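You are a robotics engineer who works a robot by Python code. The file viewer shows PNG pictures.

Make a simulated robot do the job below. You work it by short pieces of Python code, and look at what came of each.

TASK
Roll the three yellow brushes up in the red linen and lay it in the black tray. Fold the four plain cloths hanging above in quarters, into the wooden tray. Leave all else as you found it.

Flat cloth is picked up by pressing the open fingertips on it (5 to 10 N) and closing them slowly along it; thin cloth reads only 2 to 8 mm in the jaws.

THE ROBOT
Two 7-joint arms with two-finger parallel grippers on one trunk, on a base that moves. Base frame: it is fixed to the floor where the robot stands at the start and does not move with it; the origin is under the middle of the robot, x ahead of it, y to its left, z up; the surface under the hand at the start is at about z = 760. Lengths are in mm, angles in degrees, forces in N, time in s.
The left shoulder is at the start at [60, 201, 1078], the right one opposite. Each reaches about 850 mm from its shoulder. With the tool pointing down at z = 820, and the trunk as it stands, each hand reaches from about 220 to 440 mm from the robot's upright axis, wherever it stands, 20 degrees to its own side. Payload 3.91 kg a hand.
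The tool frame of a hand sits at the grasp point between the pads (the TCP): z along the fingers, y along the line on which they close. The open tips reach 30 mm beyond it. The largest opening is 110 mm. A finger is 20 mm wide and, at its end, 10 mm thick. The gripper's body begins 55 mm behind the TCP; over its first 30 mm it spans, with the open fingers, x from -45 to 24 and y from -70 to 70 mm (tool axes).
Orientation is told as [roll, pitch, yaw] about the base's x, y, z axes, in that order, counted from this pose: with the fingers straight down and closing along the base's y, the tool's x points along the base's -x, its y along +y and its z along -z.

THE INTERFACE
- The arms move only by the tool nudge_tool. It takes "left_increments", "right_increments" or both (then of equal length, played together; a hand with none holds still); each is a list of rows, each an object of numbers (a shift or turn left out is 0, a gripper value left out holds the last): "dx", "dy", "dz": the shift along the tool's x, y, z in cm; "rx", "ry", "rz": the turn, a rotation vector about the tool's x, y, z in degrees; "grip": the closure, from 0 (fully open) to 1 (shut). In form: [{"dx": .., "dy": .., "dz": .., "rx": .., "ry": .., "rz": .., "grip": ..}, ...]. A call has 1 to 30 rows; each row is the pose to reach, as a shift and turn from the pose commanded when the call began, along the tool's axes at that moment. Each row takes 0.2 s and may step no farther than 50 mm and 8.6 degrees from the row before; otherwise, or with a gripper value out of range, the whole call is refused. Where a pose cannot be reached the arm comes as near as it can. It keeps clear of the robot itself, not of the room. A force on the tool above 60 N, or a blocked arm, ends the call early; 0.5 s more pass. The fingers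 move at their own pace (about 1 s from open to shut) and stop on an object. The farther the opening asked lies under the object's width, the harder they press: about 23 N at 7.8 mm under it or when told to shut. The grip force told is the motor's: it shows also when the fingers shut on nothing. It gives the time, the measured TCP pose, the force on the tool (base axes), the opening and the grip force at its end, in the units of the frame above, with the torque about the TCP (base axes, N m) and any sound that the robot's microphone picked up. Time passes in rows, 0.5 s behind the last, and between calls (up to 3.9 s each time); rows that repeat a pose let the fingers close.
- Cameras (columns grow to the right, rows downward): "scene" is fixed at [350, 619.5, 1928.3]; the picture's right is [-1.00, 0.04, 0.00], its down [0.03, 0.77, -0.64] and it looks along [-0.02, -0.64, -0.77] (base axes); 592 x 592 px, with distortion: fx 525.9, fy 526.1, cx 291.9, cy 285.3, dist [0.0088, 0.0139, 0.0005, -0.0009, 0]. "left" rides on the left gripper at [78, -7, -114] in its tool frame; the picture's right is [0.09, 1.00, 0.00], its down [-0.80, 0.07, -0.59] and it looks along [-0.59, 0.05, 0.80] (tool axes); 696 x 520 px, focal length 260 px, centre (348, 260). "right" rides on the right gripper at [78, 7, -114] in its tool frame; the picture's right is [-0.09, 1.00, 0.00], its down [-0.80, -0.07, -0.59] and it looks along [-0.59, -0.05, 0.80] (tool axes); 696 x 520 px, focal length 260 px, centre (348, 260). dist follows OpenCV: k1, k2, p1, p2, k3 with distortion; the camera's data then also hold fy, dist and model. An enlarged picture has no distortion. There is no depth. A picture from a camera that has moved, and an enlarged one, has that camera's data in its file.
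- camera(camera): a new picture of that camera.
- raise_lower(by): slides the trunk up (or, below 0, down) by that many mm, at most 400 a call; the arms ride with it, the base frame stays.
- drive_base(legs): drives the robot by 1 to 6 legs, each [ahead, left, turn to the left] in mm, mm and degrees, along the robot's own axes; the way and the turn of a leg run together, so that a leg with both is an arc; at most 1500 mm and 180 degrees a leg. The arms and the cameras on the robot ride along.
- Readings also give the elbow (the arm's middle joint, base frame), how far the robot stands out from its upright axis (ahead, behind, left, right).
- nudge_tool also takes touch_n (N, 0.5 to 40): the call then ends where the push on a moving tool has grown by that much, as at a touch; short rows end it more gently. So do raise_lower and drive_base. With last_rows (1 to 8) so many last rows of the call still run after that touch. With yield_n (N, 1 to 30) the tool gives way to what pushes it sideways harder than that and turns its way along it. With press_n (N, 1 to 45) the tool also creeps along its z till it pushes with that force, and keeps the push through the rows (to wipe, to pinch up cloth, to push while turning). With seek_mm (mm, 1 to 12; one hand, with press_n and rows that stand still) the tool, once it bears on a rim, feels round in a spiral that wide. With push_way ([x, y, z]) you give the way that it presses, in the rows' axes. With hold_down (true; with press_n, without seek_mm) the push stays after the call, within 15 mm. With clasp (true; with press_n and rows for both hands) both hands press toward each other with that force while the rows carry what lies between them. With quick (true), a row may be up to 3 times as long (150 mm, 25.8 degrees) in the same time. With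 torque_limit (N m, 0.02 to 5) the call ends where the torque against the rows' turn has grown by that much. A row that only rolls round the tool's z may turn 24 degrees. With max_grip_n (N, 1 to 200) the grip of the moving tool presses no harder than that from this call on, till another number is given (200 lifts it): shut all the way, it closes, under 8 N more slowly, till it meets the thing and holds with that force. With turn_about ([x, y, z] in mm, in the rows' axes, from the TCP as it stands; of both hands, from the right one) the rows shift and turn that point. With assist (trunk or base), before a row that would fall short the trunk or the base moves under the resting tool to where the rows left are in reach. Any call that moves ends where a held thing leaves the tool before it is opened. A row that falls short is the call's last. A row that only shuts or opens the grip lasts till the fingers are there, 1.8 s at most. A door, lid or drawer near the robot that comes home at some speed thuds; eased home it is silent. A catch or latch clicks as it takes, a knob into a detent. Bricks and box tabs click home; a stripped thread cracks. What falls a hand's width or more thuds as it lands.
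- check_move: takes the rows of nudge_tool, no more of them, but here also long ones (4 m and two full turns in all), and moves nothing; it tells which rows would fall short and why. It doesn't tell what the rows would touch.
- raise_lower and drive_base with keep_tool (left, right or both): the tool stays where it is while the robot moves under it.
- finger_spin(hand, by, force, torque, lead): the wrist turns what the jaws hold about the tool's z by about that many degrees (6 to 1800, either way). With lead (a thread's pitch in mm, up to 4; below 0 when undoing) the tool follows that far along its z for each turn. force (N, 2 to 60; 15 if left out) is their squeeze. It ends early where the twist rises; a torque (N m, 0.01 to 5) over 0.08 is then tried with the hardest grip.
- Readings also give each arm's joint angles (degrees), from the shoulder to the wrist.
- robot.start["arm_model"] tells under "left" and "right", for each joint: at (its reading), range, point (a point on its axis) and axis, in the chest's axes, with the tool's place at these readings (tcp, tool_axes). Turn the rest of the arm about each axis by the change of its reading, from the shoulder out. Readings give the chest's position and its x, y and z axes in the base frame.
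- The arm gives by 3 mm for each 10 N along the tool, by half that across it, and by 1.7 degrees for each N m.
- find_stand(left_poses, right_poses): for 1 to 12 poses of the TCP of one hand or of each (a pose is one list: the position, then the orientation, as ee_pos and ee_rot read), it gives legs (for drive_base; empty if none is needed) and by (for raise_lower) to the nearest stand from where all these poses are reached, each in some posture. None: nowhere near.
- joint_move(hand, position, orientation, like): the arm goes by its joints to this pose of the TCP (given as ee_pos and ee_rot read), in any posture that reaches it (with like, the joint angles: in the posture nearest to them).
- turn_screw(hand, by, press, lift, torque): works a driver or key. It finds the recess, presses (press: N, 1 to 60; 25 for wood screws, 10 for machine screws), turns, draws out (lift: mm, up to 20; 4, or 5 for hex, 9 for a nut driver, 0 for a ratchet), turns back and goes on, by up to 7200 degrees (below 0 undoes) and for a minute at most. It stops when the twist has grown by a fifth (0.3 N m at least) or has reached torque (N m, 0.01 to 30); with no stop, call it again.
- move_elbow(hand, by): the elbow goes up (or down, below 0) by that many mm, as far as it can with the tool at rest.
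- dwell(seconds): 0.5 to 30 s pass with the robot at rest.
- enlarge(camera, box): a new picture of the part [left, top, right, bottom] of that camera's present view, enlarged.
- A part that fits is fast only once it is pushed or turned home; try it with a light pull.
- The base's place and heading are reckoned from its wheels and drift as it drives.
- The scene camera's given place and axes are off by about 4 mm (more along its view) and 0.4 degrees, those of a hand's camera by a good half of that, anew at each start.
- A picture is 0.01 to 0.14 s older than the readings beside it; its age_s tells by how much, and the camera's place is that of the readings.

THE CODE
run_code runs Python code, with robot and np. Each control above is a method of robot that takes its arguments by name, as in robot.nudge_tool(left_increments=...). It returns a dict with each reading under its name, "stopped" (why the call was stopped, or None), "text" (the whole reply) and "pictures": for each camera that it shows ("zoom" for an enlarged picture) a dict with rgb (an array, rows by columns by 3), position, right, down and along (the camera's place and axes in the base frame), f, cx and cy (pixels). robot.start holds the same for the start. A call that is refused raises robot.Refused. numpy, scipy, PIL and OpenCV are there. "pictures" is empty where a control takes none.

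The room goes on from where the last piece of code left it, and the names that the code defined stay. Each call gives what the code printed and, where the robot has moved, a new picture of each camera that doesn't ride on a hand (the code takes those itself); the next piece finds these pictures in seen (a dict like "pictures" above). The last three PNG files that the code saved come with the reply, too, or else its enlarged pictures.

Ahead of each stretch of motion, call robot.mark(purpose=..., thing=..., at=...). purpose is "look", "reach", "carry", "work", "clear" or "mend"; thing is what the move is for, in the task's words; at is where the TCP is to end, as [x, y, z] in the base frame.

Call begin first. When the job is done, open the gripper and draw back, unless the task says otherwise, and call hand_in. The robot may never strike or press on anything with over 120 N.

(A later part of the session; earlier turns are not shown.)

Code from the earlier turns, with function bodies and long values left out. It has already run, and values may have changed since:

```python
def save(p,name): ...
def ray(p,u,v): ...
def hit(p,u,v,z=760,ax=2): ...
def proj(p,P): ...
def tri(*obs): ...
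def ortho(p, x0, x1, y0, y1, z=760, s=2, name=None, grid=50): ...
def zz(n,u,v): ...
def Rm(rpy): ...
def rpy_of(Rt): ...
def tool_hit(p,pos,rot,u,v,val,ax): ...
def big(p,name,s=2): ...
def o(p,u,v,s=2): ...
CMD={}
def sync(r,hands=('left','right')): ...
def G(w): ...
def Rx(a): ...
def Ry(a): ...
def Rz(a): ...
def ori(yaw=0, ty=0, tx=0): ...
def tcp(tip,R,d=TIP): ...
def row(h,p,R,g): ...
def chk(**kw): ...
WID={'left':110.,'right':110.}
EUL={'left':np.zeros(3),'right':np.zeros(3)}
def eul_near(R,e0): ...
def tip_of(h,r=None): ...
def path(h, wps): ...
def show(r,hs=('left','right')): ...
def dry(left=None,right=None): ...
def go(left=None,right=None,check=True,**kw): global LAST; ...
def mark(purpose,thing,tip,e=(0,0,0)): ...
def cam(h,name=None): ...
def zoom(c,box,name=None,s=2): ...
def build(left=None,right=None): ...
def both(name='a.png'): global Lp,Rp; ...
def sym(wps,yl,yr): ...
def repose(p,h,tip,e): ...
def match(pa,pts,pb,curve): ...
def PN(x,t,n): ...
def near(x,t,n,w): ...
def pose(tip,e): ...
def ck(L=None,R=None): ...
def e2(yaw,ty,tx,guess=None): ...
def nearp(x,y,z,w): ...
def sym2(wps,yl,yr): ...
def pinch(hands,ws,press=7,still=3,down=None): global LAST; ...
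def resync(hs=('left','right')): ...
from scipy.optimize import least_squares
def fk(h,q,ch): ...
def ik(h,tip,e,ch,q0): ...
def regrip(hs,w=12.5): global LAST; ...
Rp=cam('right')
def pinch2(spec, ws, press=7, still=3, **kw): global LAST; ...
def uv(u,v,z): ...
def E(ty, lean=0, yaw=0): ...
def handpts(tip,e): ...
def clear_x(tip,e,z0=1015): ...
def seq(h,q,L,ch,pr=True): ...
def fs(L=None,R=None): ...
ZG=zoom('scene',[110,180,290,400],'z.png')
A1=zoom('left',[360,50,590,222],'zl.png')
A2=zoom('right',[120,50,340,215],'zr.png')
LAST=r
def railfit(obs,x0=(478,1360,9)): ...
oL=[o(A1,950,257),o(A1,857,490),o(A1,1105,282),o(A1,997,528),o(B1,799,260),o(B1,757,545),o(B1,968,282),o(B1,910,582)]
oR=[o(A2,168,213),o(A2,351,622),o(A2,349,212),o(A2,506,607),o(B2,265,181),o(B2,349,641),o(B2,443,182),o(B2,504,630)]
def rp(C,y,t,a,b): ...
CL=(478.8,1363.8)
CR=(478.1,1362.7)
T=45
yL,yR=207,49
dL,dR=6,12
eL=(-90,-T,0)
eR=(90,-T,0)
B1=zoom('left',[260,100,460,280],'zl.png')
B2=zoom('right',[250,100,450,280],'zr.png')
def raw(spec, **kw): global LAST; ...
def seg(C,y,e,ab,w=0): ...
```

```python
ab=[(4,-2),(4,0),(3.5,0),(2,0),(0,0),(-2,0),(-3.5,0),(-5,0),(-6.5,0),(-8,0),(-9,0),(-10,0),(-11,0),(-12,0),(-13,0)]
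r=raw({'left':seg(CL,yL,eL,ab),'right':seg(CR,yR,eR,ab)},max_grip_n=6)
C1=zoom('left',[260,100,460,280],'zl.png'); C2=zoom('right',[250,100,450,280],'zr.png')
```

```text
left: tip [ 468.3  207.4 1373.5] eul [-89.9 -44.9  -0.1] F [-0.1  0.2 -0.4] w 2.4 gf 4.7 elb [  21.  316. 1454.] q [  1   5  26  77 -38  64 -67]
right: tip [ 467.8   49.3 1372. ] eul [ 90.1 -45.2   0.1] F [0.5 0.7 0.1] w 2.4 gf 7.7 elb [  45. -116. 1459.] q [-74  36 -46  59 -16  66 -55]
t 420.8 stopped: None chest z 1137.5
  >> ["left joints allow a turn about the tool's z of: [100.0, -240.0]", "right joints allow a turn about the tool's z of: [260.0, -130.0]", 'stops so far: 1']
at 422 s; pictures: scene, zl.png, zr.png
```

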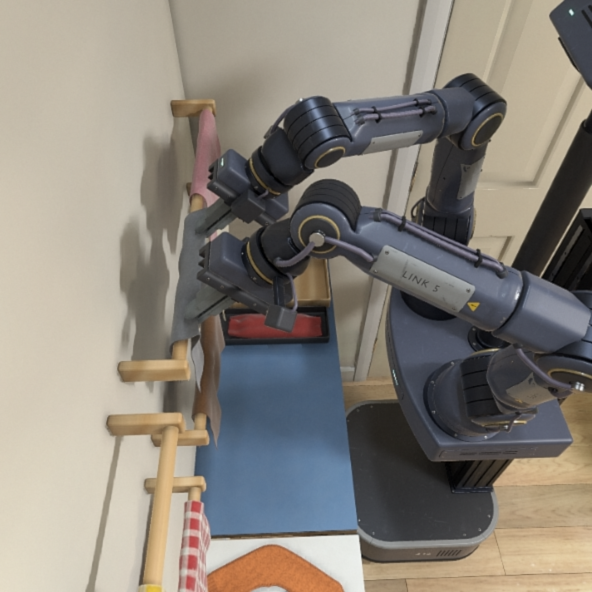

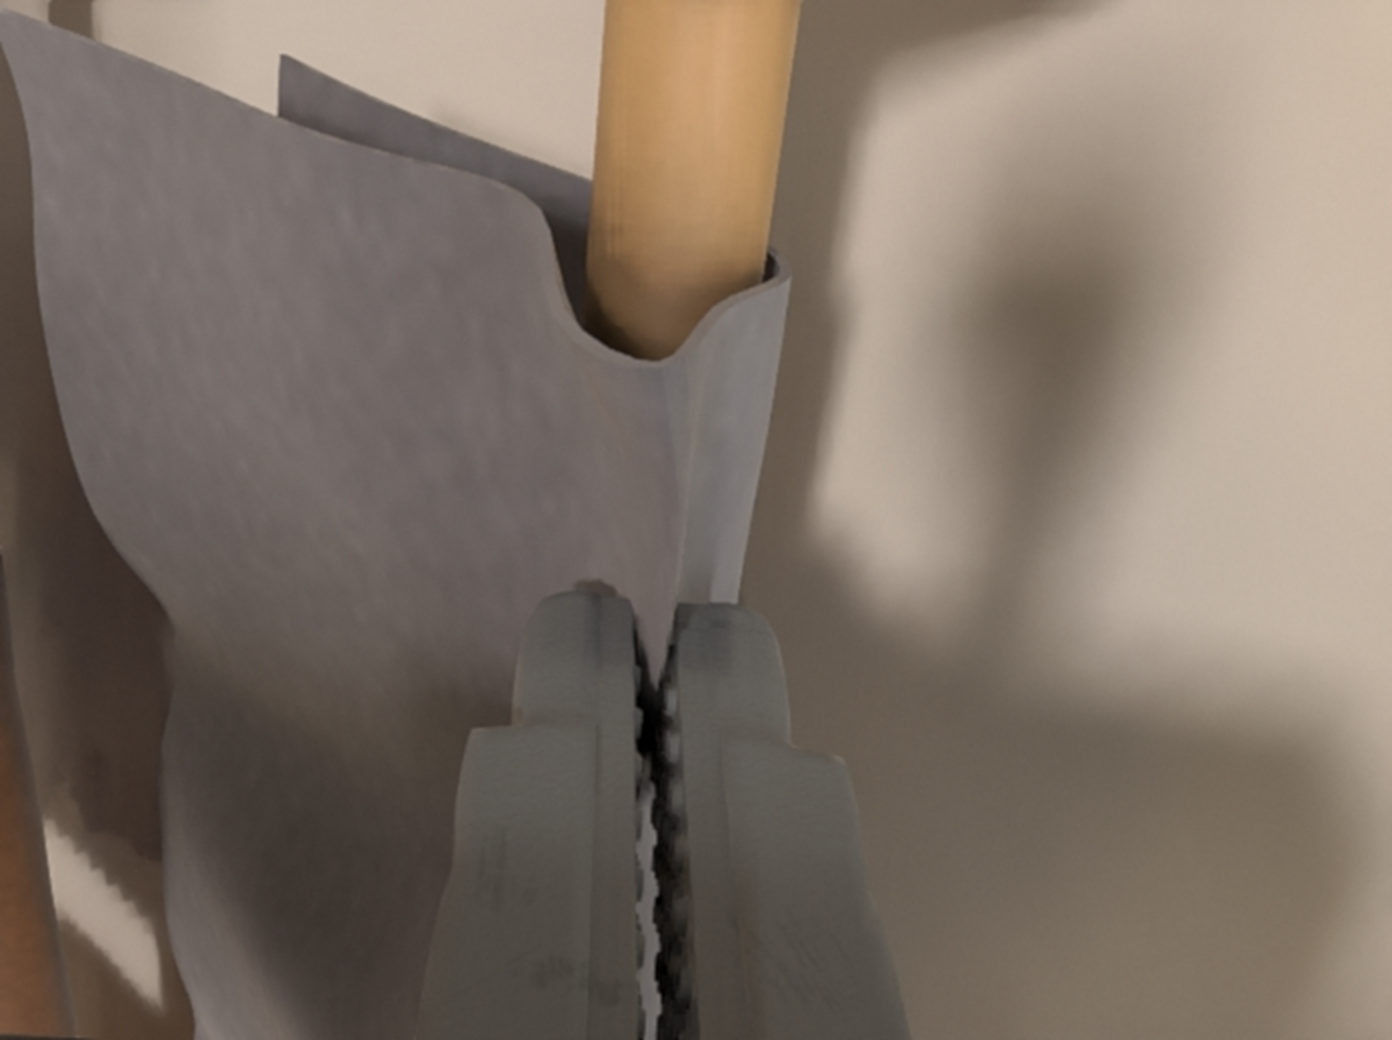

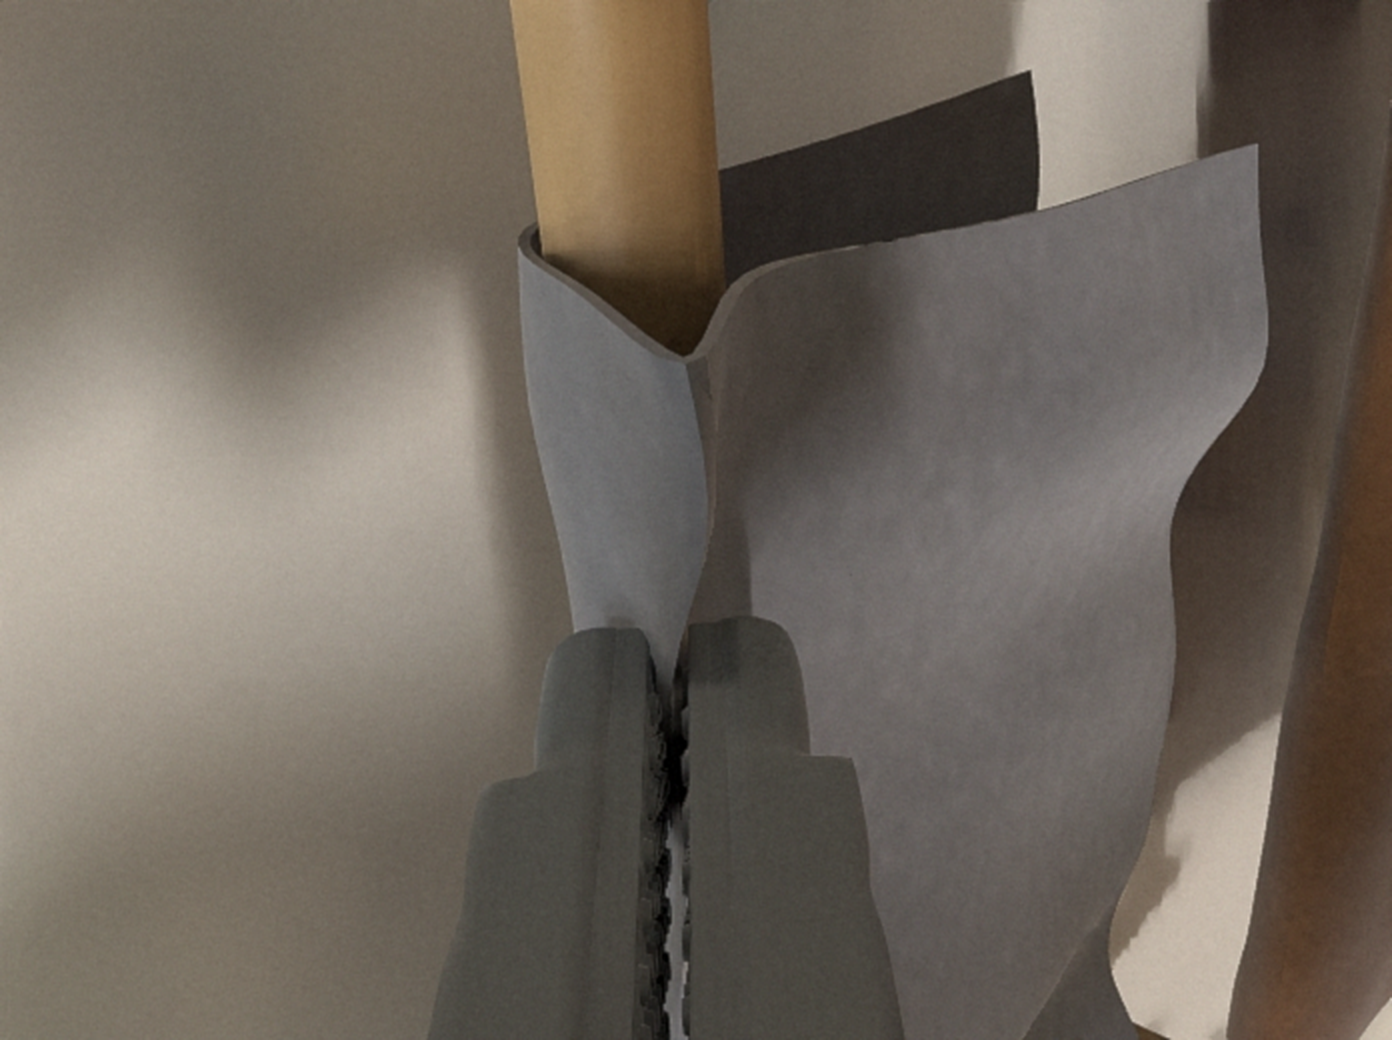

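```python
def chk(left=None,right=None):
    rows={}
    for h,L in (('left',left),('right',right)):
        if L: rows[h+'_increments']=[row(h,tcp(p,ori(*e)),ori(*e),CMD[h][2]) for p,e in L]
    t=robot.check_move(**rows)['text']; print(t); return 'every row' in t
def pair(L,half=79):
    return [((x,y+half,z),(-90,-t,0)) for x,y,z,t in L],[((x,y-half,z),(90,-t,0)) for x,y,z,t in L]
for yc in (0,40):
  for xe,te in ((320,50),(320,40),(350,45)):
    print(yc,xe,te,end=': ')
    chk(*pair([(450,128,1392,45),(345,120,1385,45),(375,80,1200,42),(400,yc+10,1000,38),(xe+125,yc,890,36),(xe+60,yc,825,40),(xe,yc,775,te),(xe-15,yc,795,te)]))
```

```text
0 320 50: left hand would fall short: row 7 (row 7: the arm would meet the other arm; short by 22.0 mm and 3.0 degrees; the last pose is in reach with the trunk moved by -100.0 mm; with assist the robot looks for a place from which the rows are in reach)
right hand would fall short: row 7, 8 (row 7: the arm would meet the robot's body; short by 20.0 mm and 2.0 degrees; the last pose is in reach with the trunk moved by -100.0 mm; with assist the robot looks for a place from which the rows are in reach)
0 320 40: every row is in reach
0 350 45: every row is in reach
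40 320 50: left hand would fall short: row 7 (row 7: the arm would meet the other arm; short by 28.0 mm and 3.0 degrees; the last pose is in reach with the trunk moved by -100.0 mm; with assist the robot looks for a place from which the rows are in reach)
right hand would fall short: row 7 (row 7: the arm would meet the robot's body; short by 12.0 mm and 1.0 degrees; the last pose is in reach with the trunk moved by -100.0 mm; with assist the robot looks for a place from which the rows are in reach)
40 320 40: every row is in reach
40 350 45: left hand would fall short: row 7 (row 7: the arm would meet the other arm; short by 32.0 mm and 2.0 degrees; another posture of the arm reaches the last pose; with assist the robot looks for a place from which the rows are in reach)
at 422 s; pictures: scene
```

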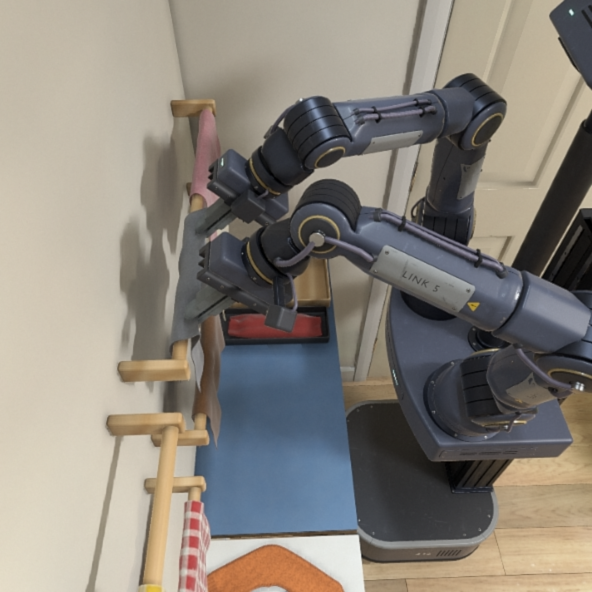

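```python
def wp(L,half=79,w=0):
    return dict(left=[(n,(x,y+half,z),(-90,-t,0),w) for n,x,y,z,t in L],right=[(n,(x,y-half,z),(90,-t,0),w) for n,x,y,z,t in L])
mark('carry','grey cloth',(320,79,775),(-90,-40,0))
r=go(**wp([(3,448,128,1390,45),(7,345,124,1388,45),(7,370,80,1200,42),(6,400,15,1010,38),(5,438,0,905,35)],half=78.5))
both('a.png'); Z=zoom('scene',[200,300,350,450],'z.png')
```

```text
left: tip [437.9  78.9 905.9] eul [-89.9 -35.4   0.3] F [ 0.  -0.2 -0.1] w 2.4 gf 5.7 elb [ 252.  273. 1337.] q [   0   51   22  118 -119   45   27]
right: tip [437.8 -78.3 905.9] eul [ 90.1 -35.1   0.1] F [0.1 0.5 0. ] w 2.4 gf 7.1 elb [ 151.  -12. 1364.] q [-58  64 -49 118 -32 -14 -24]
t 428.2 stopped: None chest z 1137.0
  >> ["left joints allow a turn about the tool's z of: [210.0, -200.0]", "right joints allow a turn about the tool's z of: [360.0, -130.0]", 'stops so far: 1']
at 429 s; pictures: scene, a.png, z.png
```

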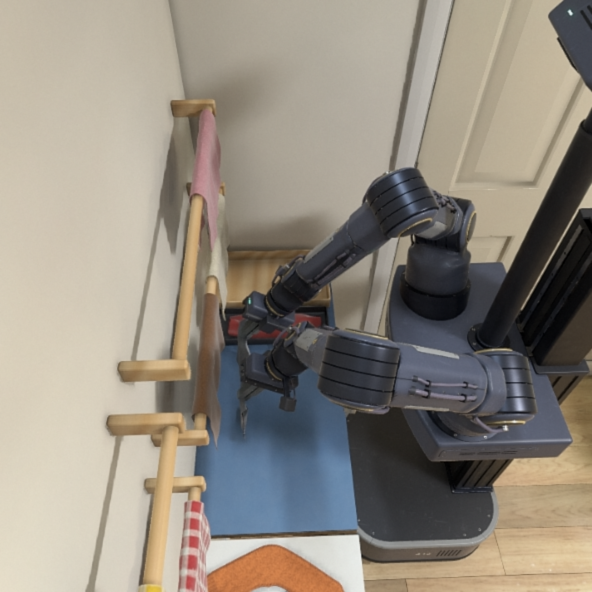

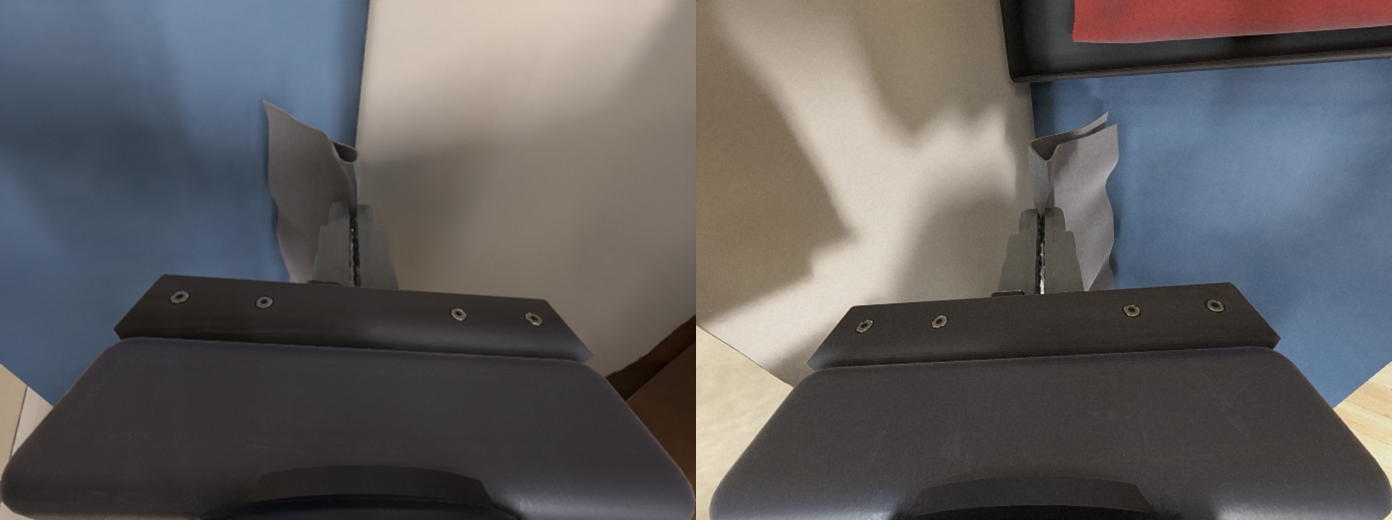

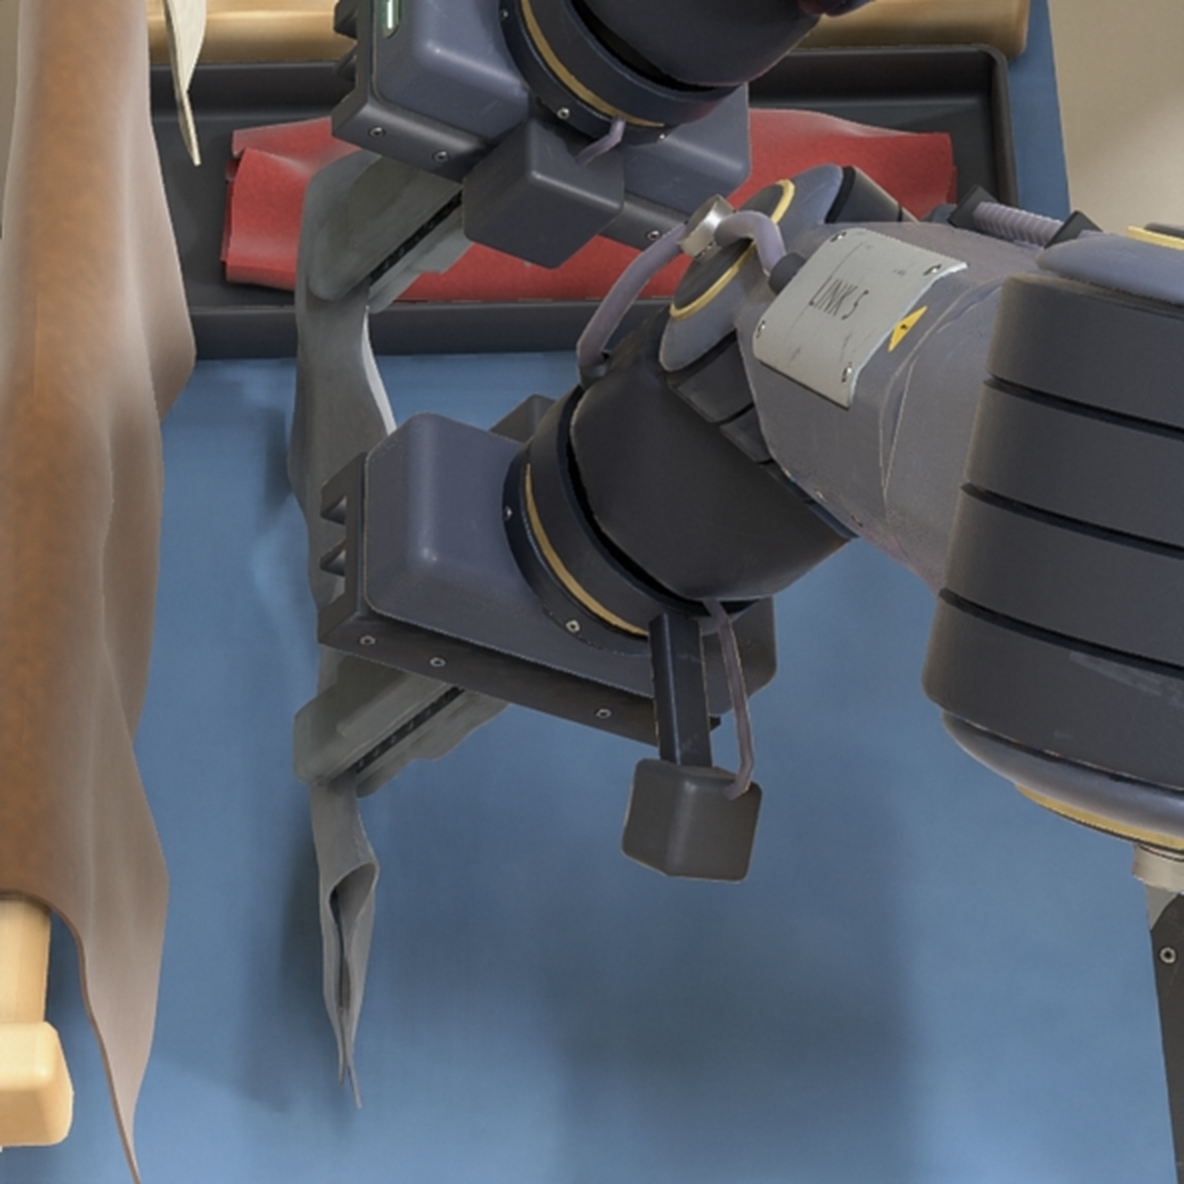

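```python
r=go(**wp([(3,424,0,882,35),(5,374,0,828,37),(5,334,0,790,40),(4,316,0,771,40)],half=78.5))
both('a.png'); Z=zoom('scene',[210,320,350,460],'z.png')
```

```text
left: tip [315.6  79.5 771.6] eul [-90.  -40.    0.2] F [0.  0.  0.2] w 2.4 gf 5.6 elb [ 290.  338. 1068.] q [  27   93   31  129 -162   89   33]
right: tip [316.  -78.7 771.4] eul [ 89.9 -40.   -0.1] F [0.4 0.7 0.3] w 2.4 gf 7.7 elb [  93.  115. 1185.] q [-72 101 -38 129   9 -44 -26]
t 433.8 stopped: None chest z 1137.2
  >> ["left joints allow a turn about the tool's z of: [30.0, -140.0]", "right joints allow a turn about the tool's z of: [360.0, 0.0]", 'stops so far: 1']
at 434 s; pictures: scene, a.png, z.png
```

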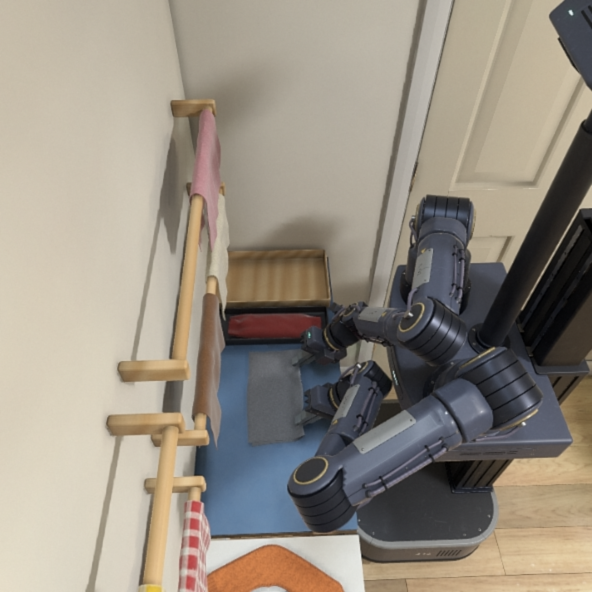

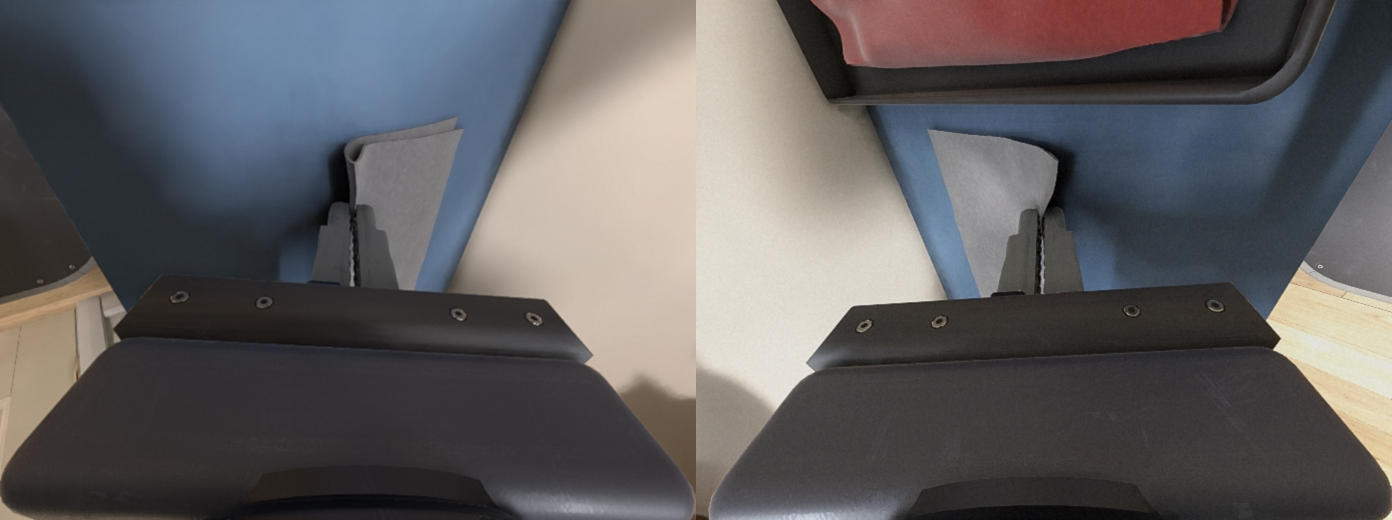

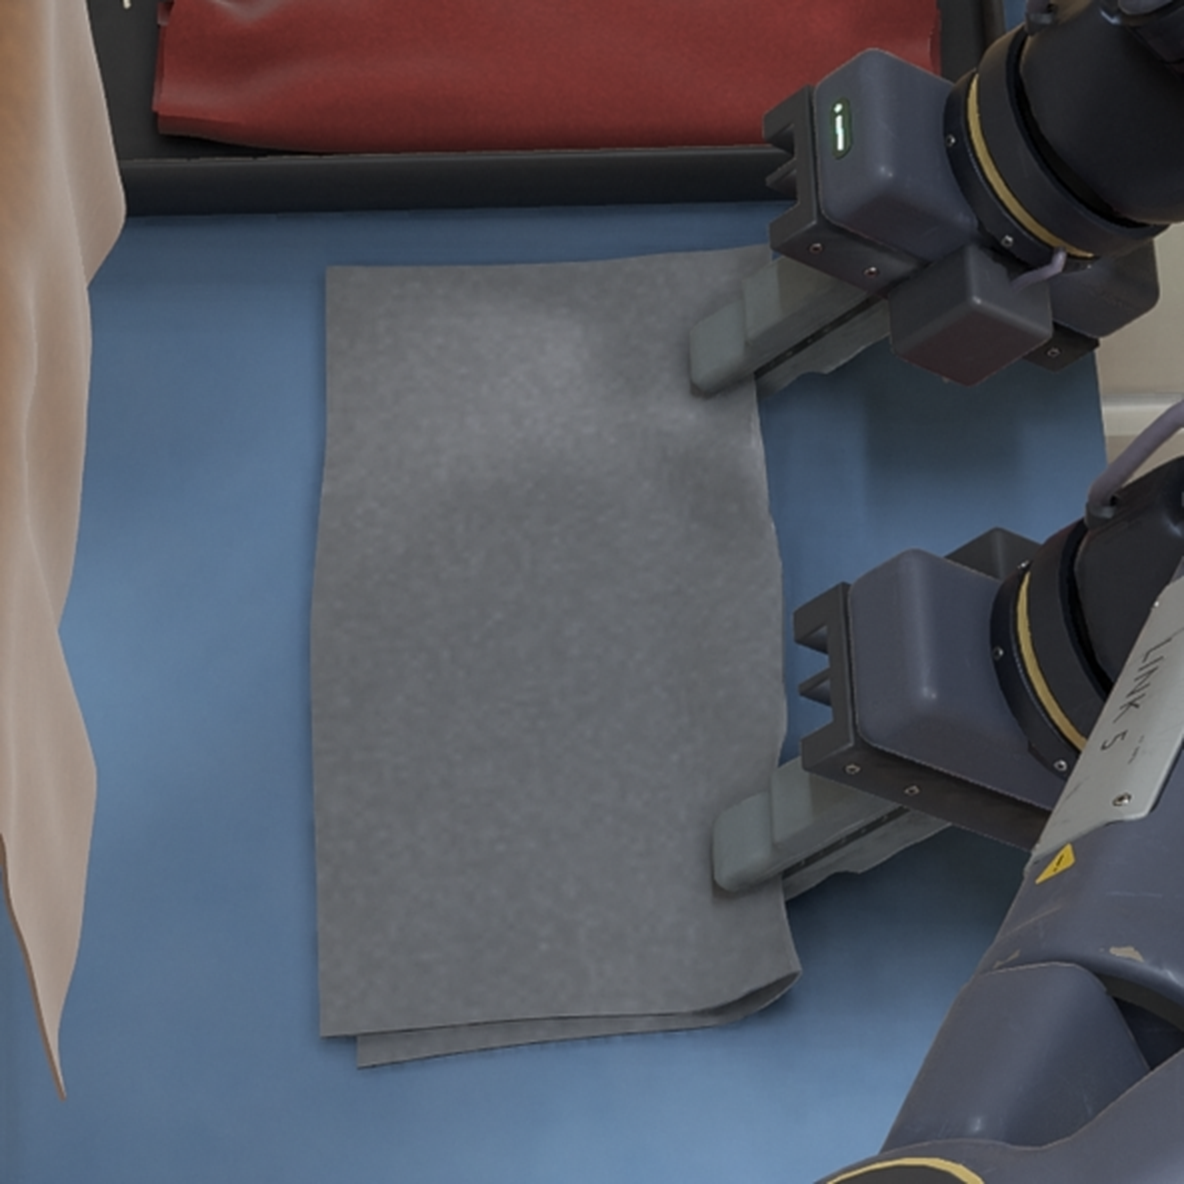

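```python
print([hit(*o(Z,u,v),762).round() for u,v in [(327,267),(321,1036),(358,1067),(770,245),(800,975)]])
WL=[(3,(315,79,774),(-90,-40,0),16),(3,(300,82,795),(-90,-39,0),18),(8,(330,190,880),(-90,-35,0),30),(8,(360,230,1000),(-90,-38,0),44)]
WR=[(3,(315,-79,774),(90,-40,0),16),(3,(300,-79,795),(90,-39,0),18),(8,(335,-60,830),(50,-20,0),26),(8,(376,0,800),(0,0,0),32)]
dry(left=WL,right=WR)
```

```text
[array([ 435., -129.,  762.]), array([433., 119., 762.]), array([423., 128., 762.]), array([ 298., -132.,  762.]), array([301., 106., 762.])]
check: every row is in reach
at 434 s; pictures: scene
```

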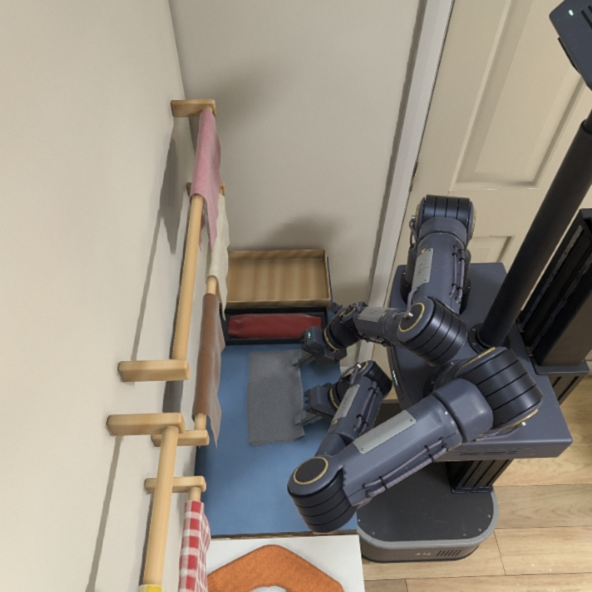

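```python
WR[-1]=(8,(366,0,800),(0,0,0),32)
mark('reach','grey cloth',(366,0,763),(0,0,0))
r=go(left=WL,right=WR)
both('a.png'); ortho(Rp,260,480,-170,170,z=763,s=3,grid=25,name='o.png');
```

```text
left: tip [ 359.7  230.3 1000.6] eul [-90.  -38.1  -0.2] F [0.1 0.  0. ] w 44.2 gf 0.1 elb [  62.  408. 1394.] q [  56   23   60  139 -114   35    3]
right: tip [365.4   0.6 800.5] eul [ 0.2  0.1 -0.2] F [-0.1  0.   0.1] w 32.0 gf 0.0 elb [ 224.  -35. 1313.] q [-43  72 -27  95  18  28  14]
t 438.8 stopped: None chest z 1137.6
  >> ["left joints allow a turn about the tool's z of: [190.0, -210.0]", "right joints allow a turn about the tool's z of: [190.0, -250.0]", 'stops so far: 1']
at 439 s; pictures: scene, a.png, o.png
```

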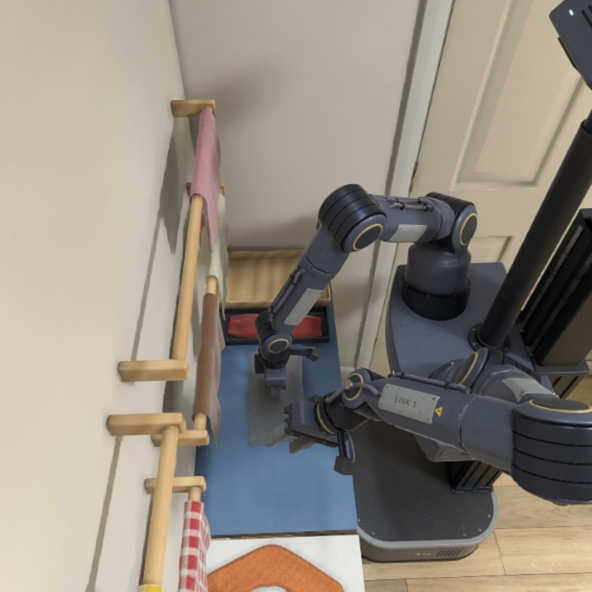

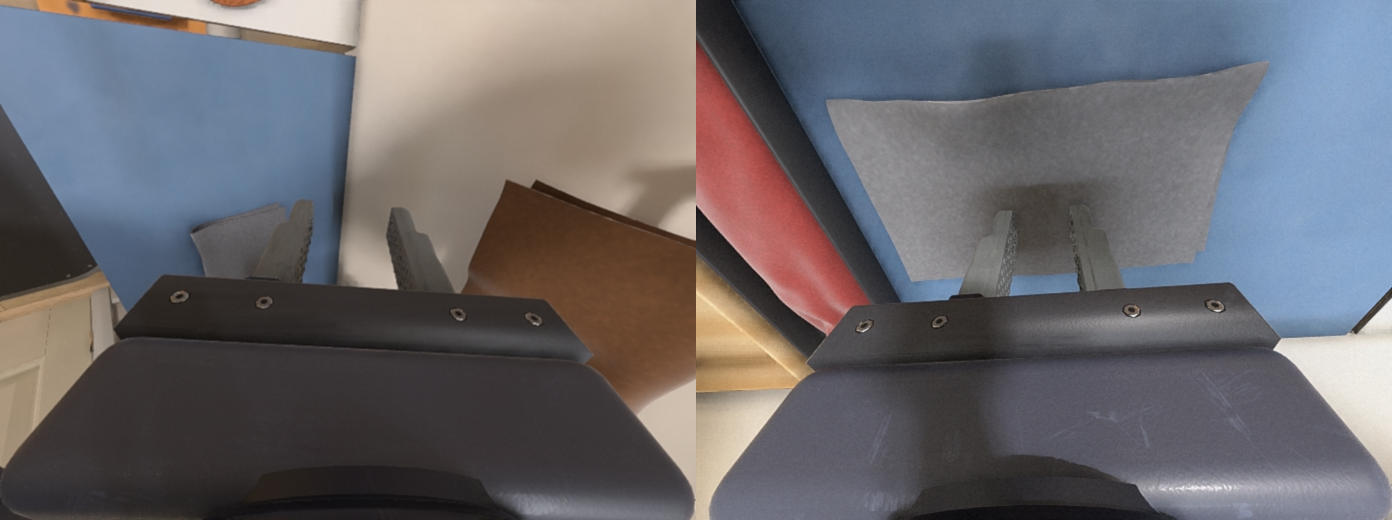

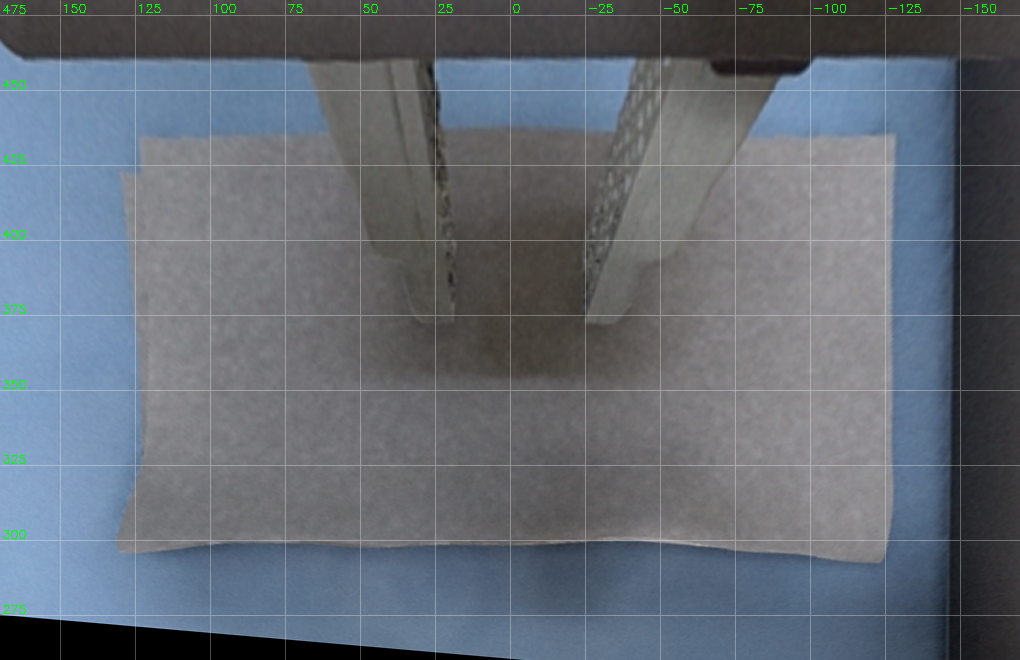

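```python
r=go(right=[(5,(365,-1,765),(0,0,0),32)])
r=pinch2({'right':(0,0,0)},[28,24,20,16,13,0,0,0],press=8,still=3,max_grip_n=200)
both('a.png'); Z=zoom('scene',[230,340,320,460],'z.png')
```

```text
right: tip [364.3  -0.6 765.3] eul [ 0.2 -0.  -0.1] F [0.  0.  0.1] w 32.0 gf 0.0 elb [ 239.  -31. 1286.] q [-40  76 -25  93  18  24  14]
t 440.2 stopped: None chest z 1137.6
  >> ["right joints allow a turn about the tool's z of: [190.0, -250.0]", 'stops so far: 1']
right: tip [365.3  -0.3 762.3] eul [ 0.2 -0.2  0.2] F [-1.  1.  8.] w 9.2 gf 20.4 elb [ 242.  -33. 1284.] q [-40  76 -25  93  18  23  13]
t 443.6 stopped: None chest z 1137.6
  >> ['left_mean force: [0.01, -0.04, 0.01]', 'right_mean force: [-0.48, 0.2, 7.06]', "right joints allow a turn about the tool's z of: [190.0, -250.0]", 'stops so far: 1']
at 444 s; pictures: scene, a.png, z.png
```

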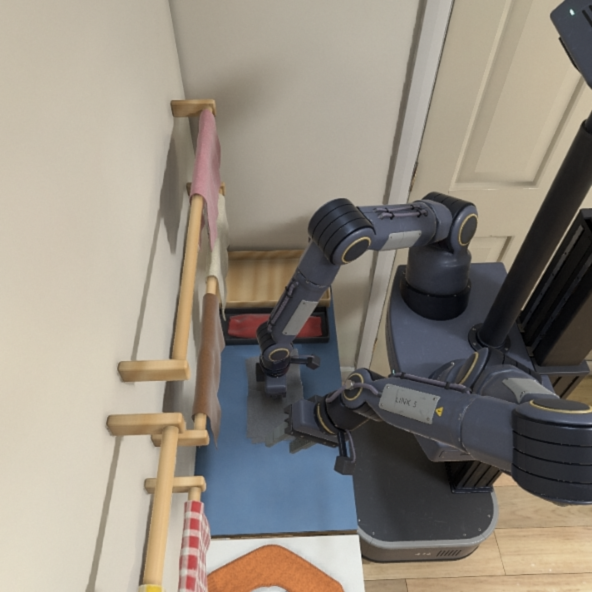

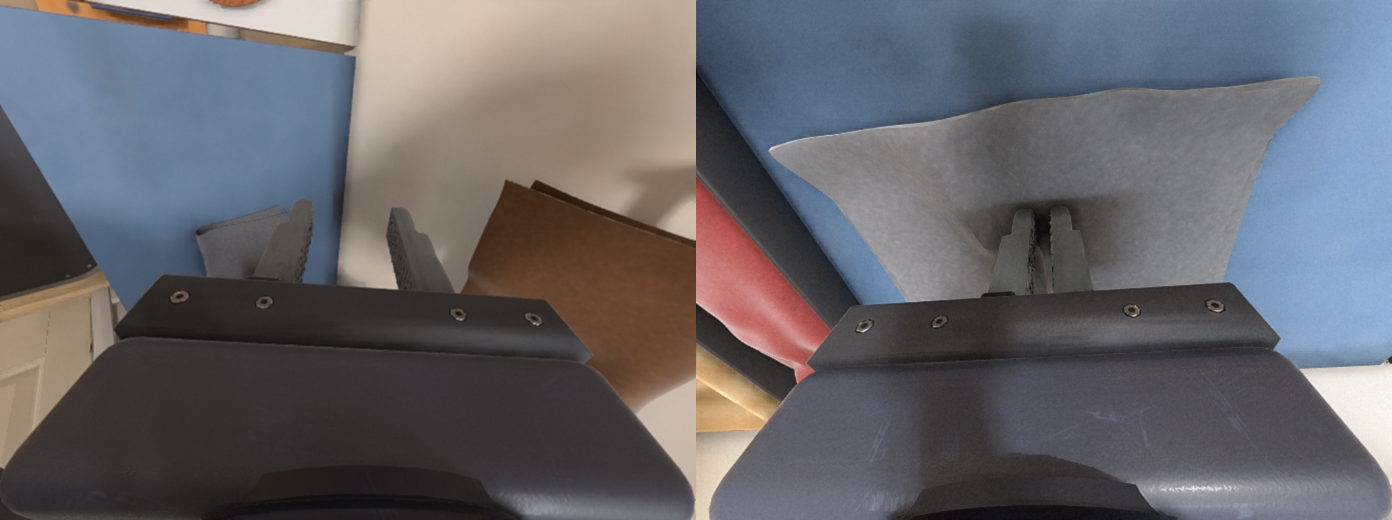

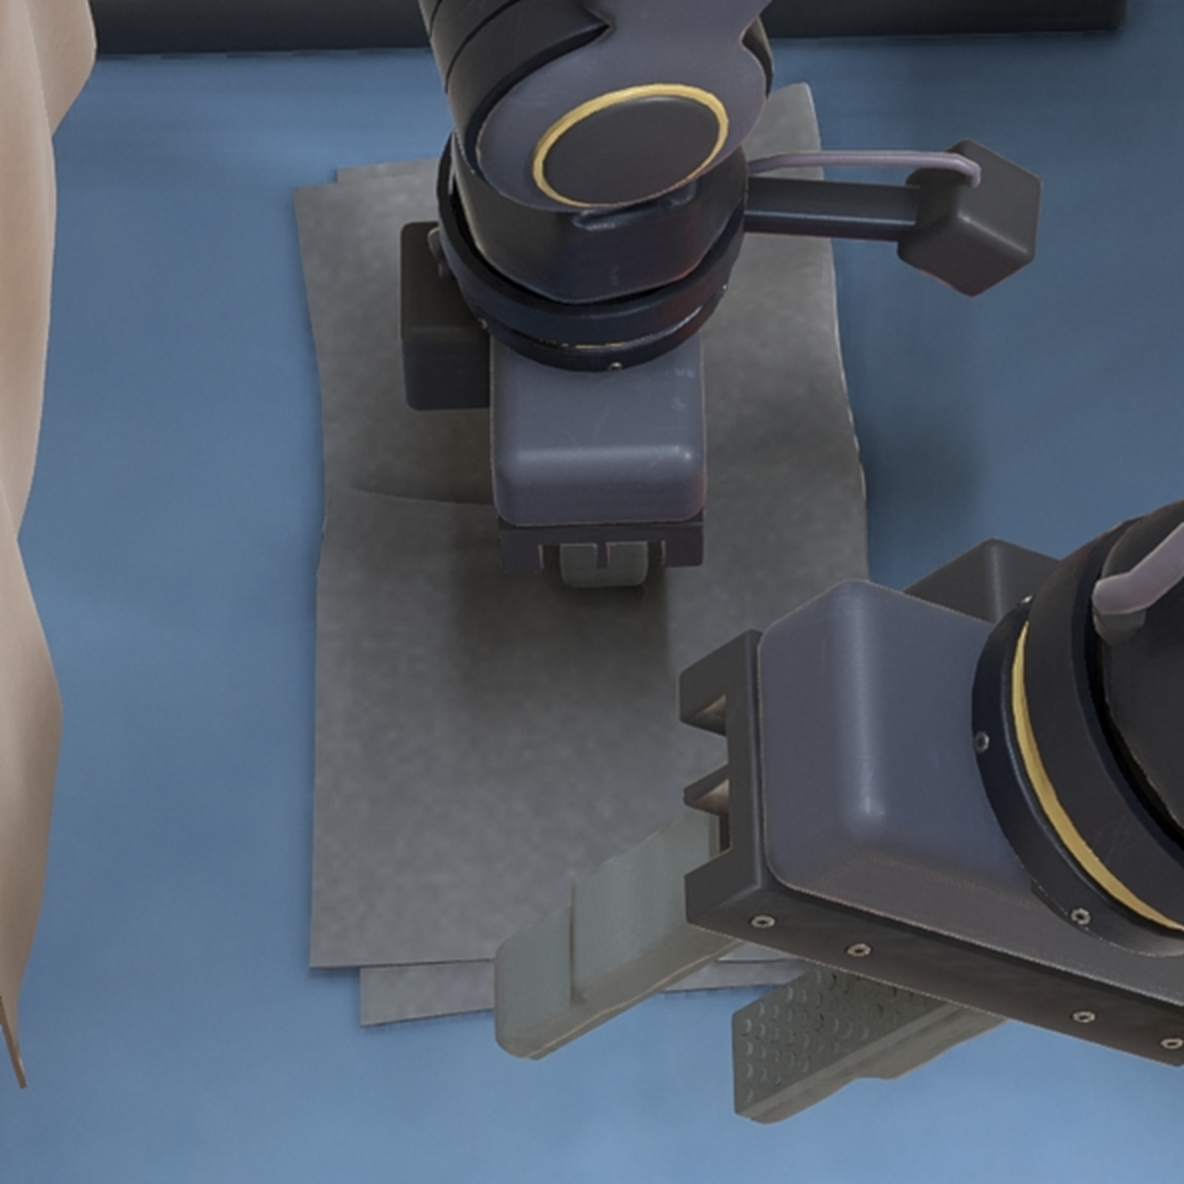

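```python
print([hit(*o(Z,u,v),762).round() for u,v in [(294,187),(337,168),(310,966),(361,1025)]])
ZR=zoom('right',[270,150,430,300],'zr.png')
ZL=zoom('left',[170,180,310,290],'zl.png')
```

```text
[array([ 444., -107.,  762.]), array([ 433., -112.,  762.]), array([436., 107., 762.]), array([424., 122., 762.])]
at 444 s; pictures: zr.png, zl.png
```

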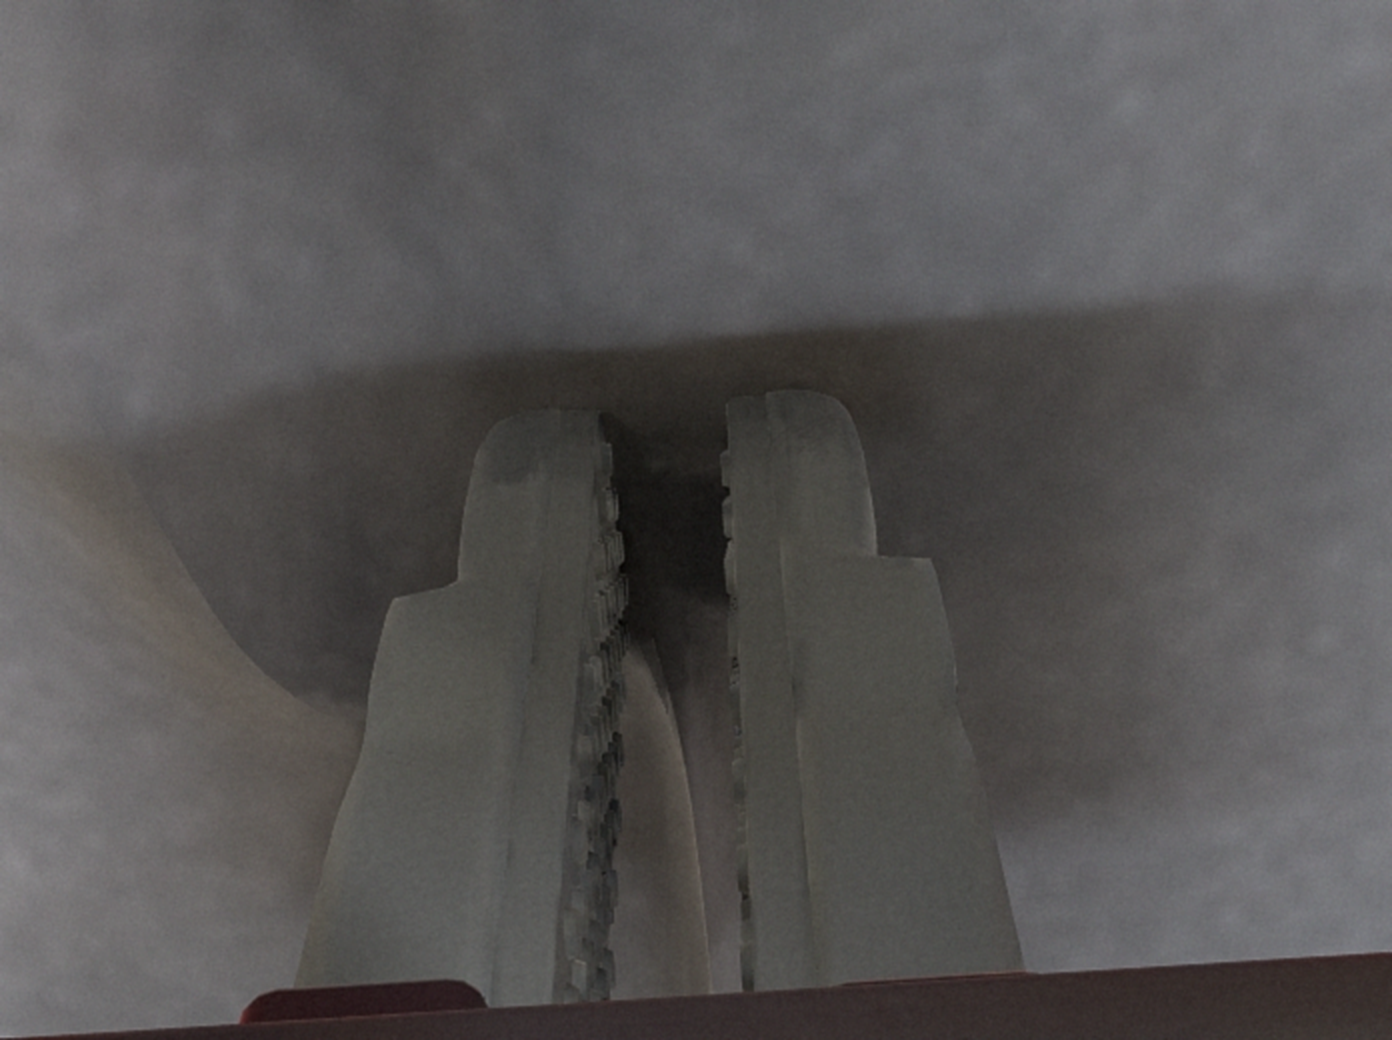

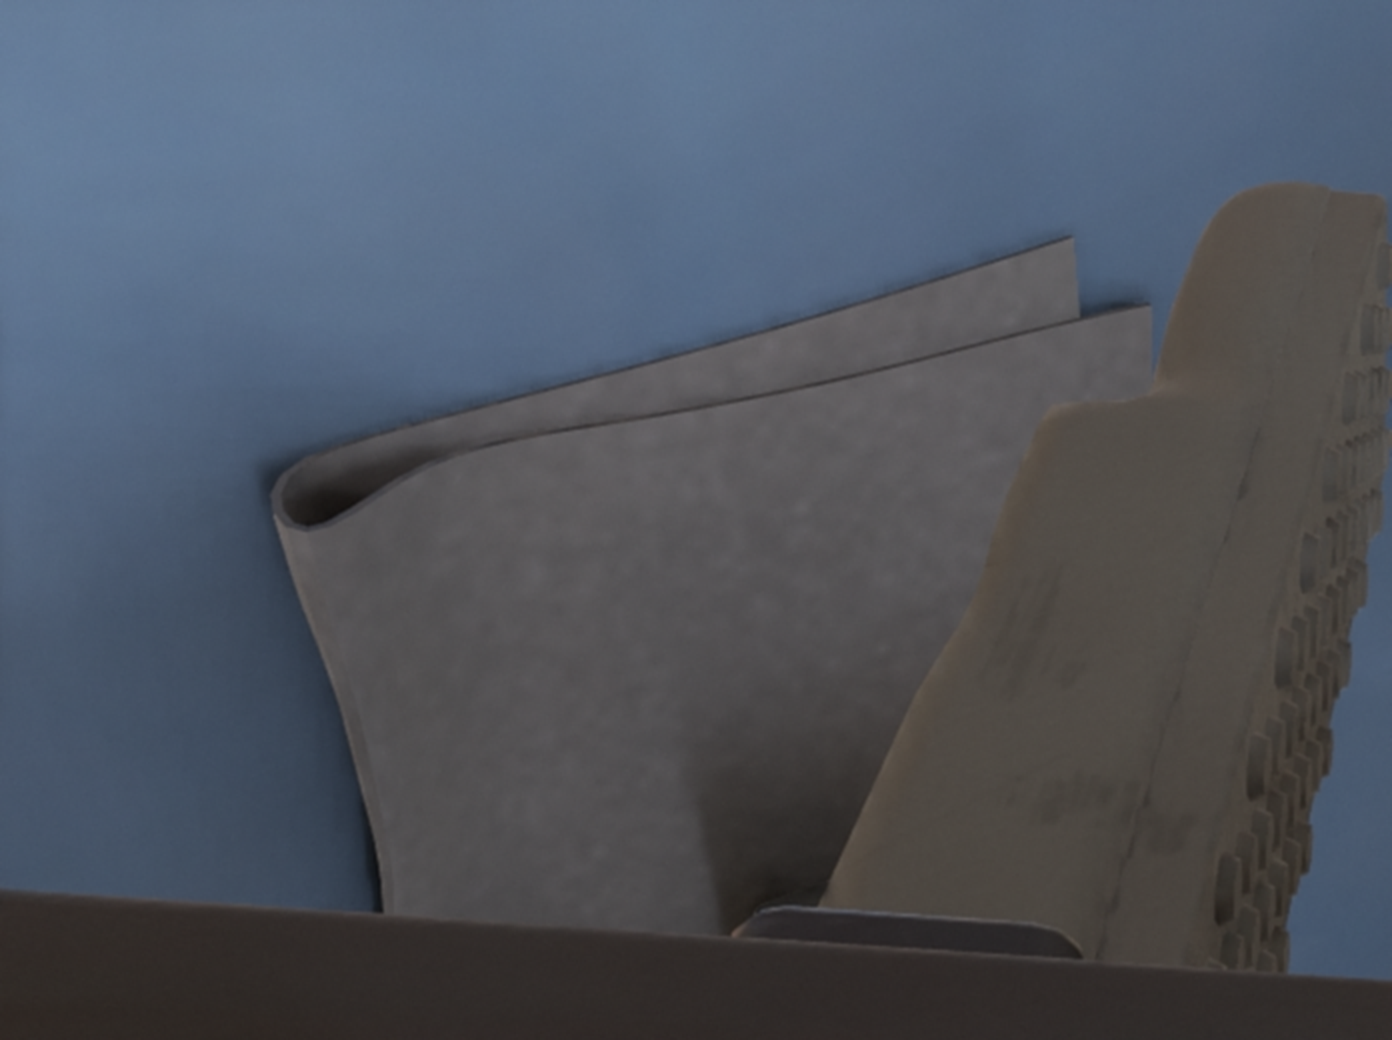

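```python
mark('work','grey cloth',(350,-20,925),(0,0,0))
r=go(right=[(7,(364,-1,800),(0,0,0),0)])
resync(('right',))
both('a.png'); Z=zoom('scene',[230,340,320,460],'z.png')
```

```text
right: tip [363.5  -1.2 799.2] eul [-0.  0. -0.] F [0.  0.2 0. ] w 8.8 gf 19.2 elb [ 225.  -36. 1313.] q [-43  72 -27  96  18  27  14]
t 446.0 stopped: None chest z 1137.6
  >> ["right joints allow a turn about the tool's z of: [190.0, -250.0]", 'stops so far: 1']
at 446 s; pictures: scene, a.png, z.png
```

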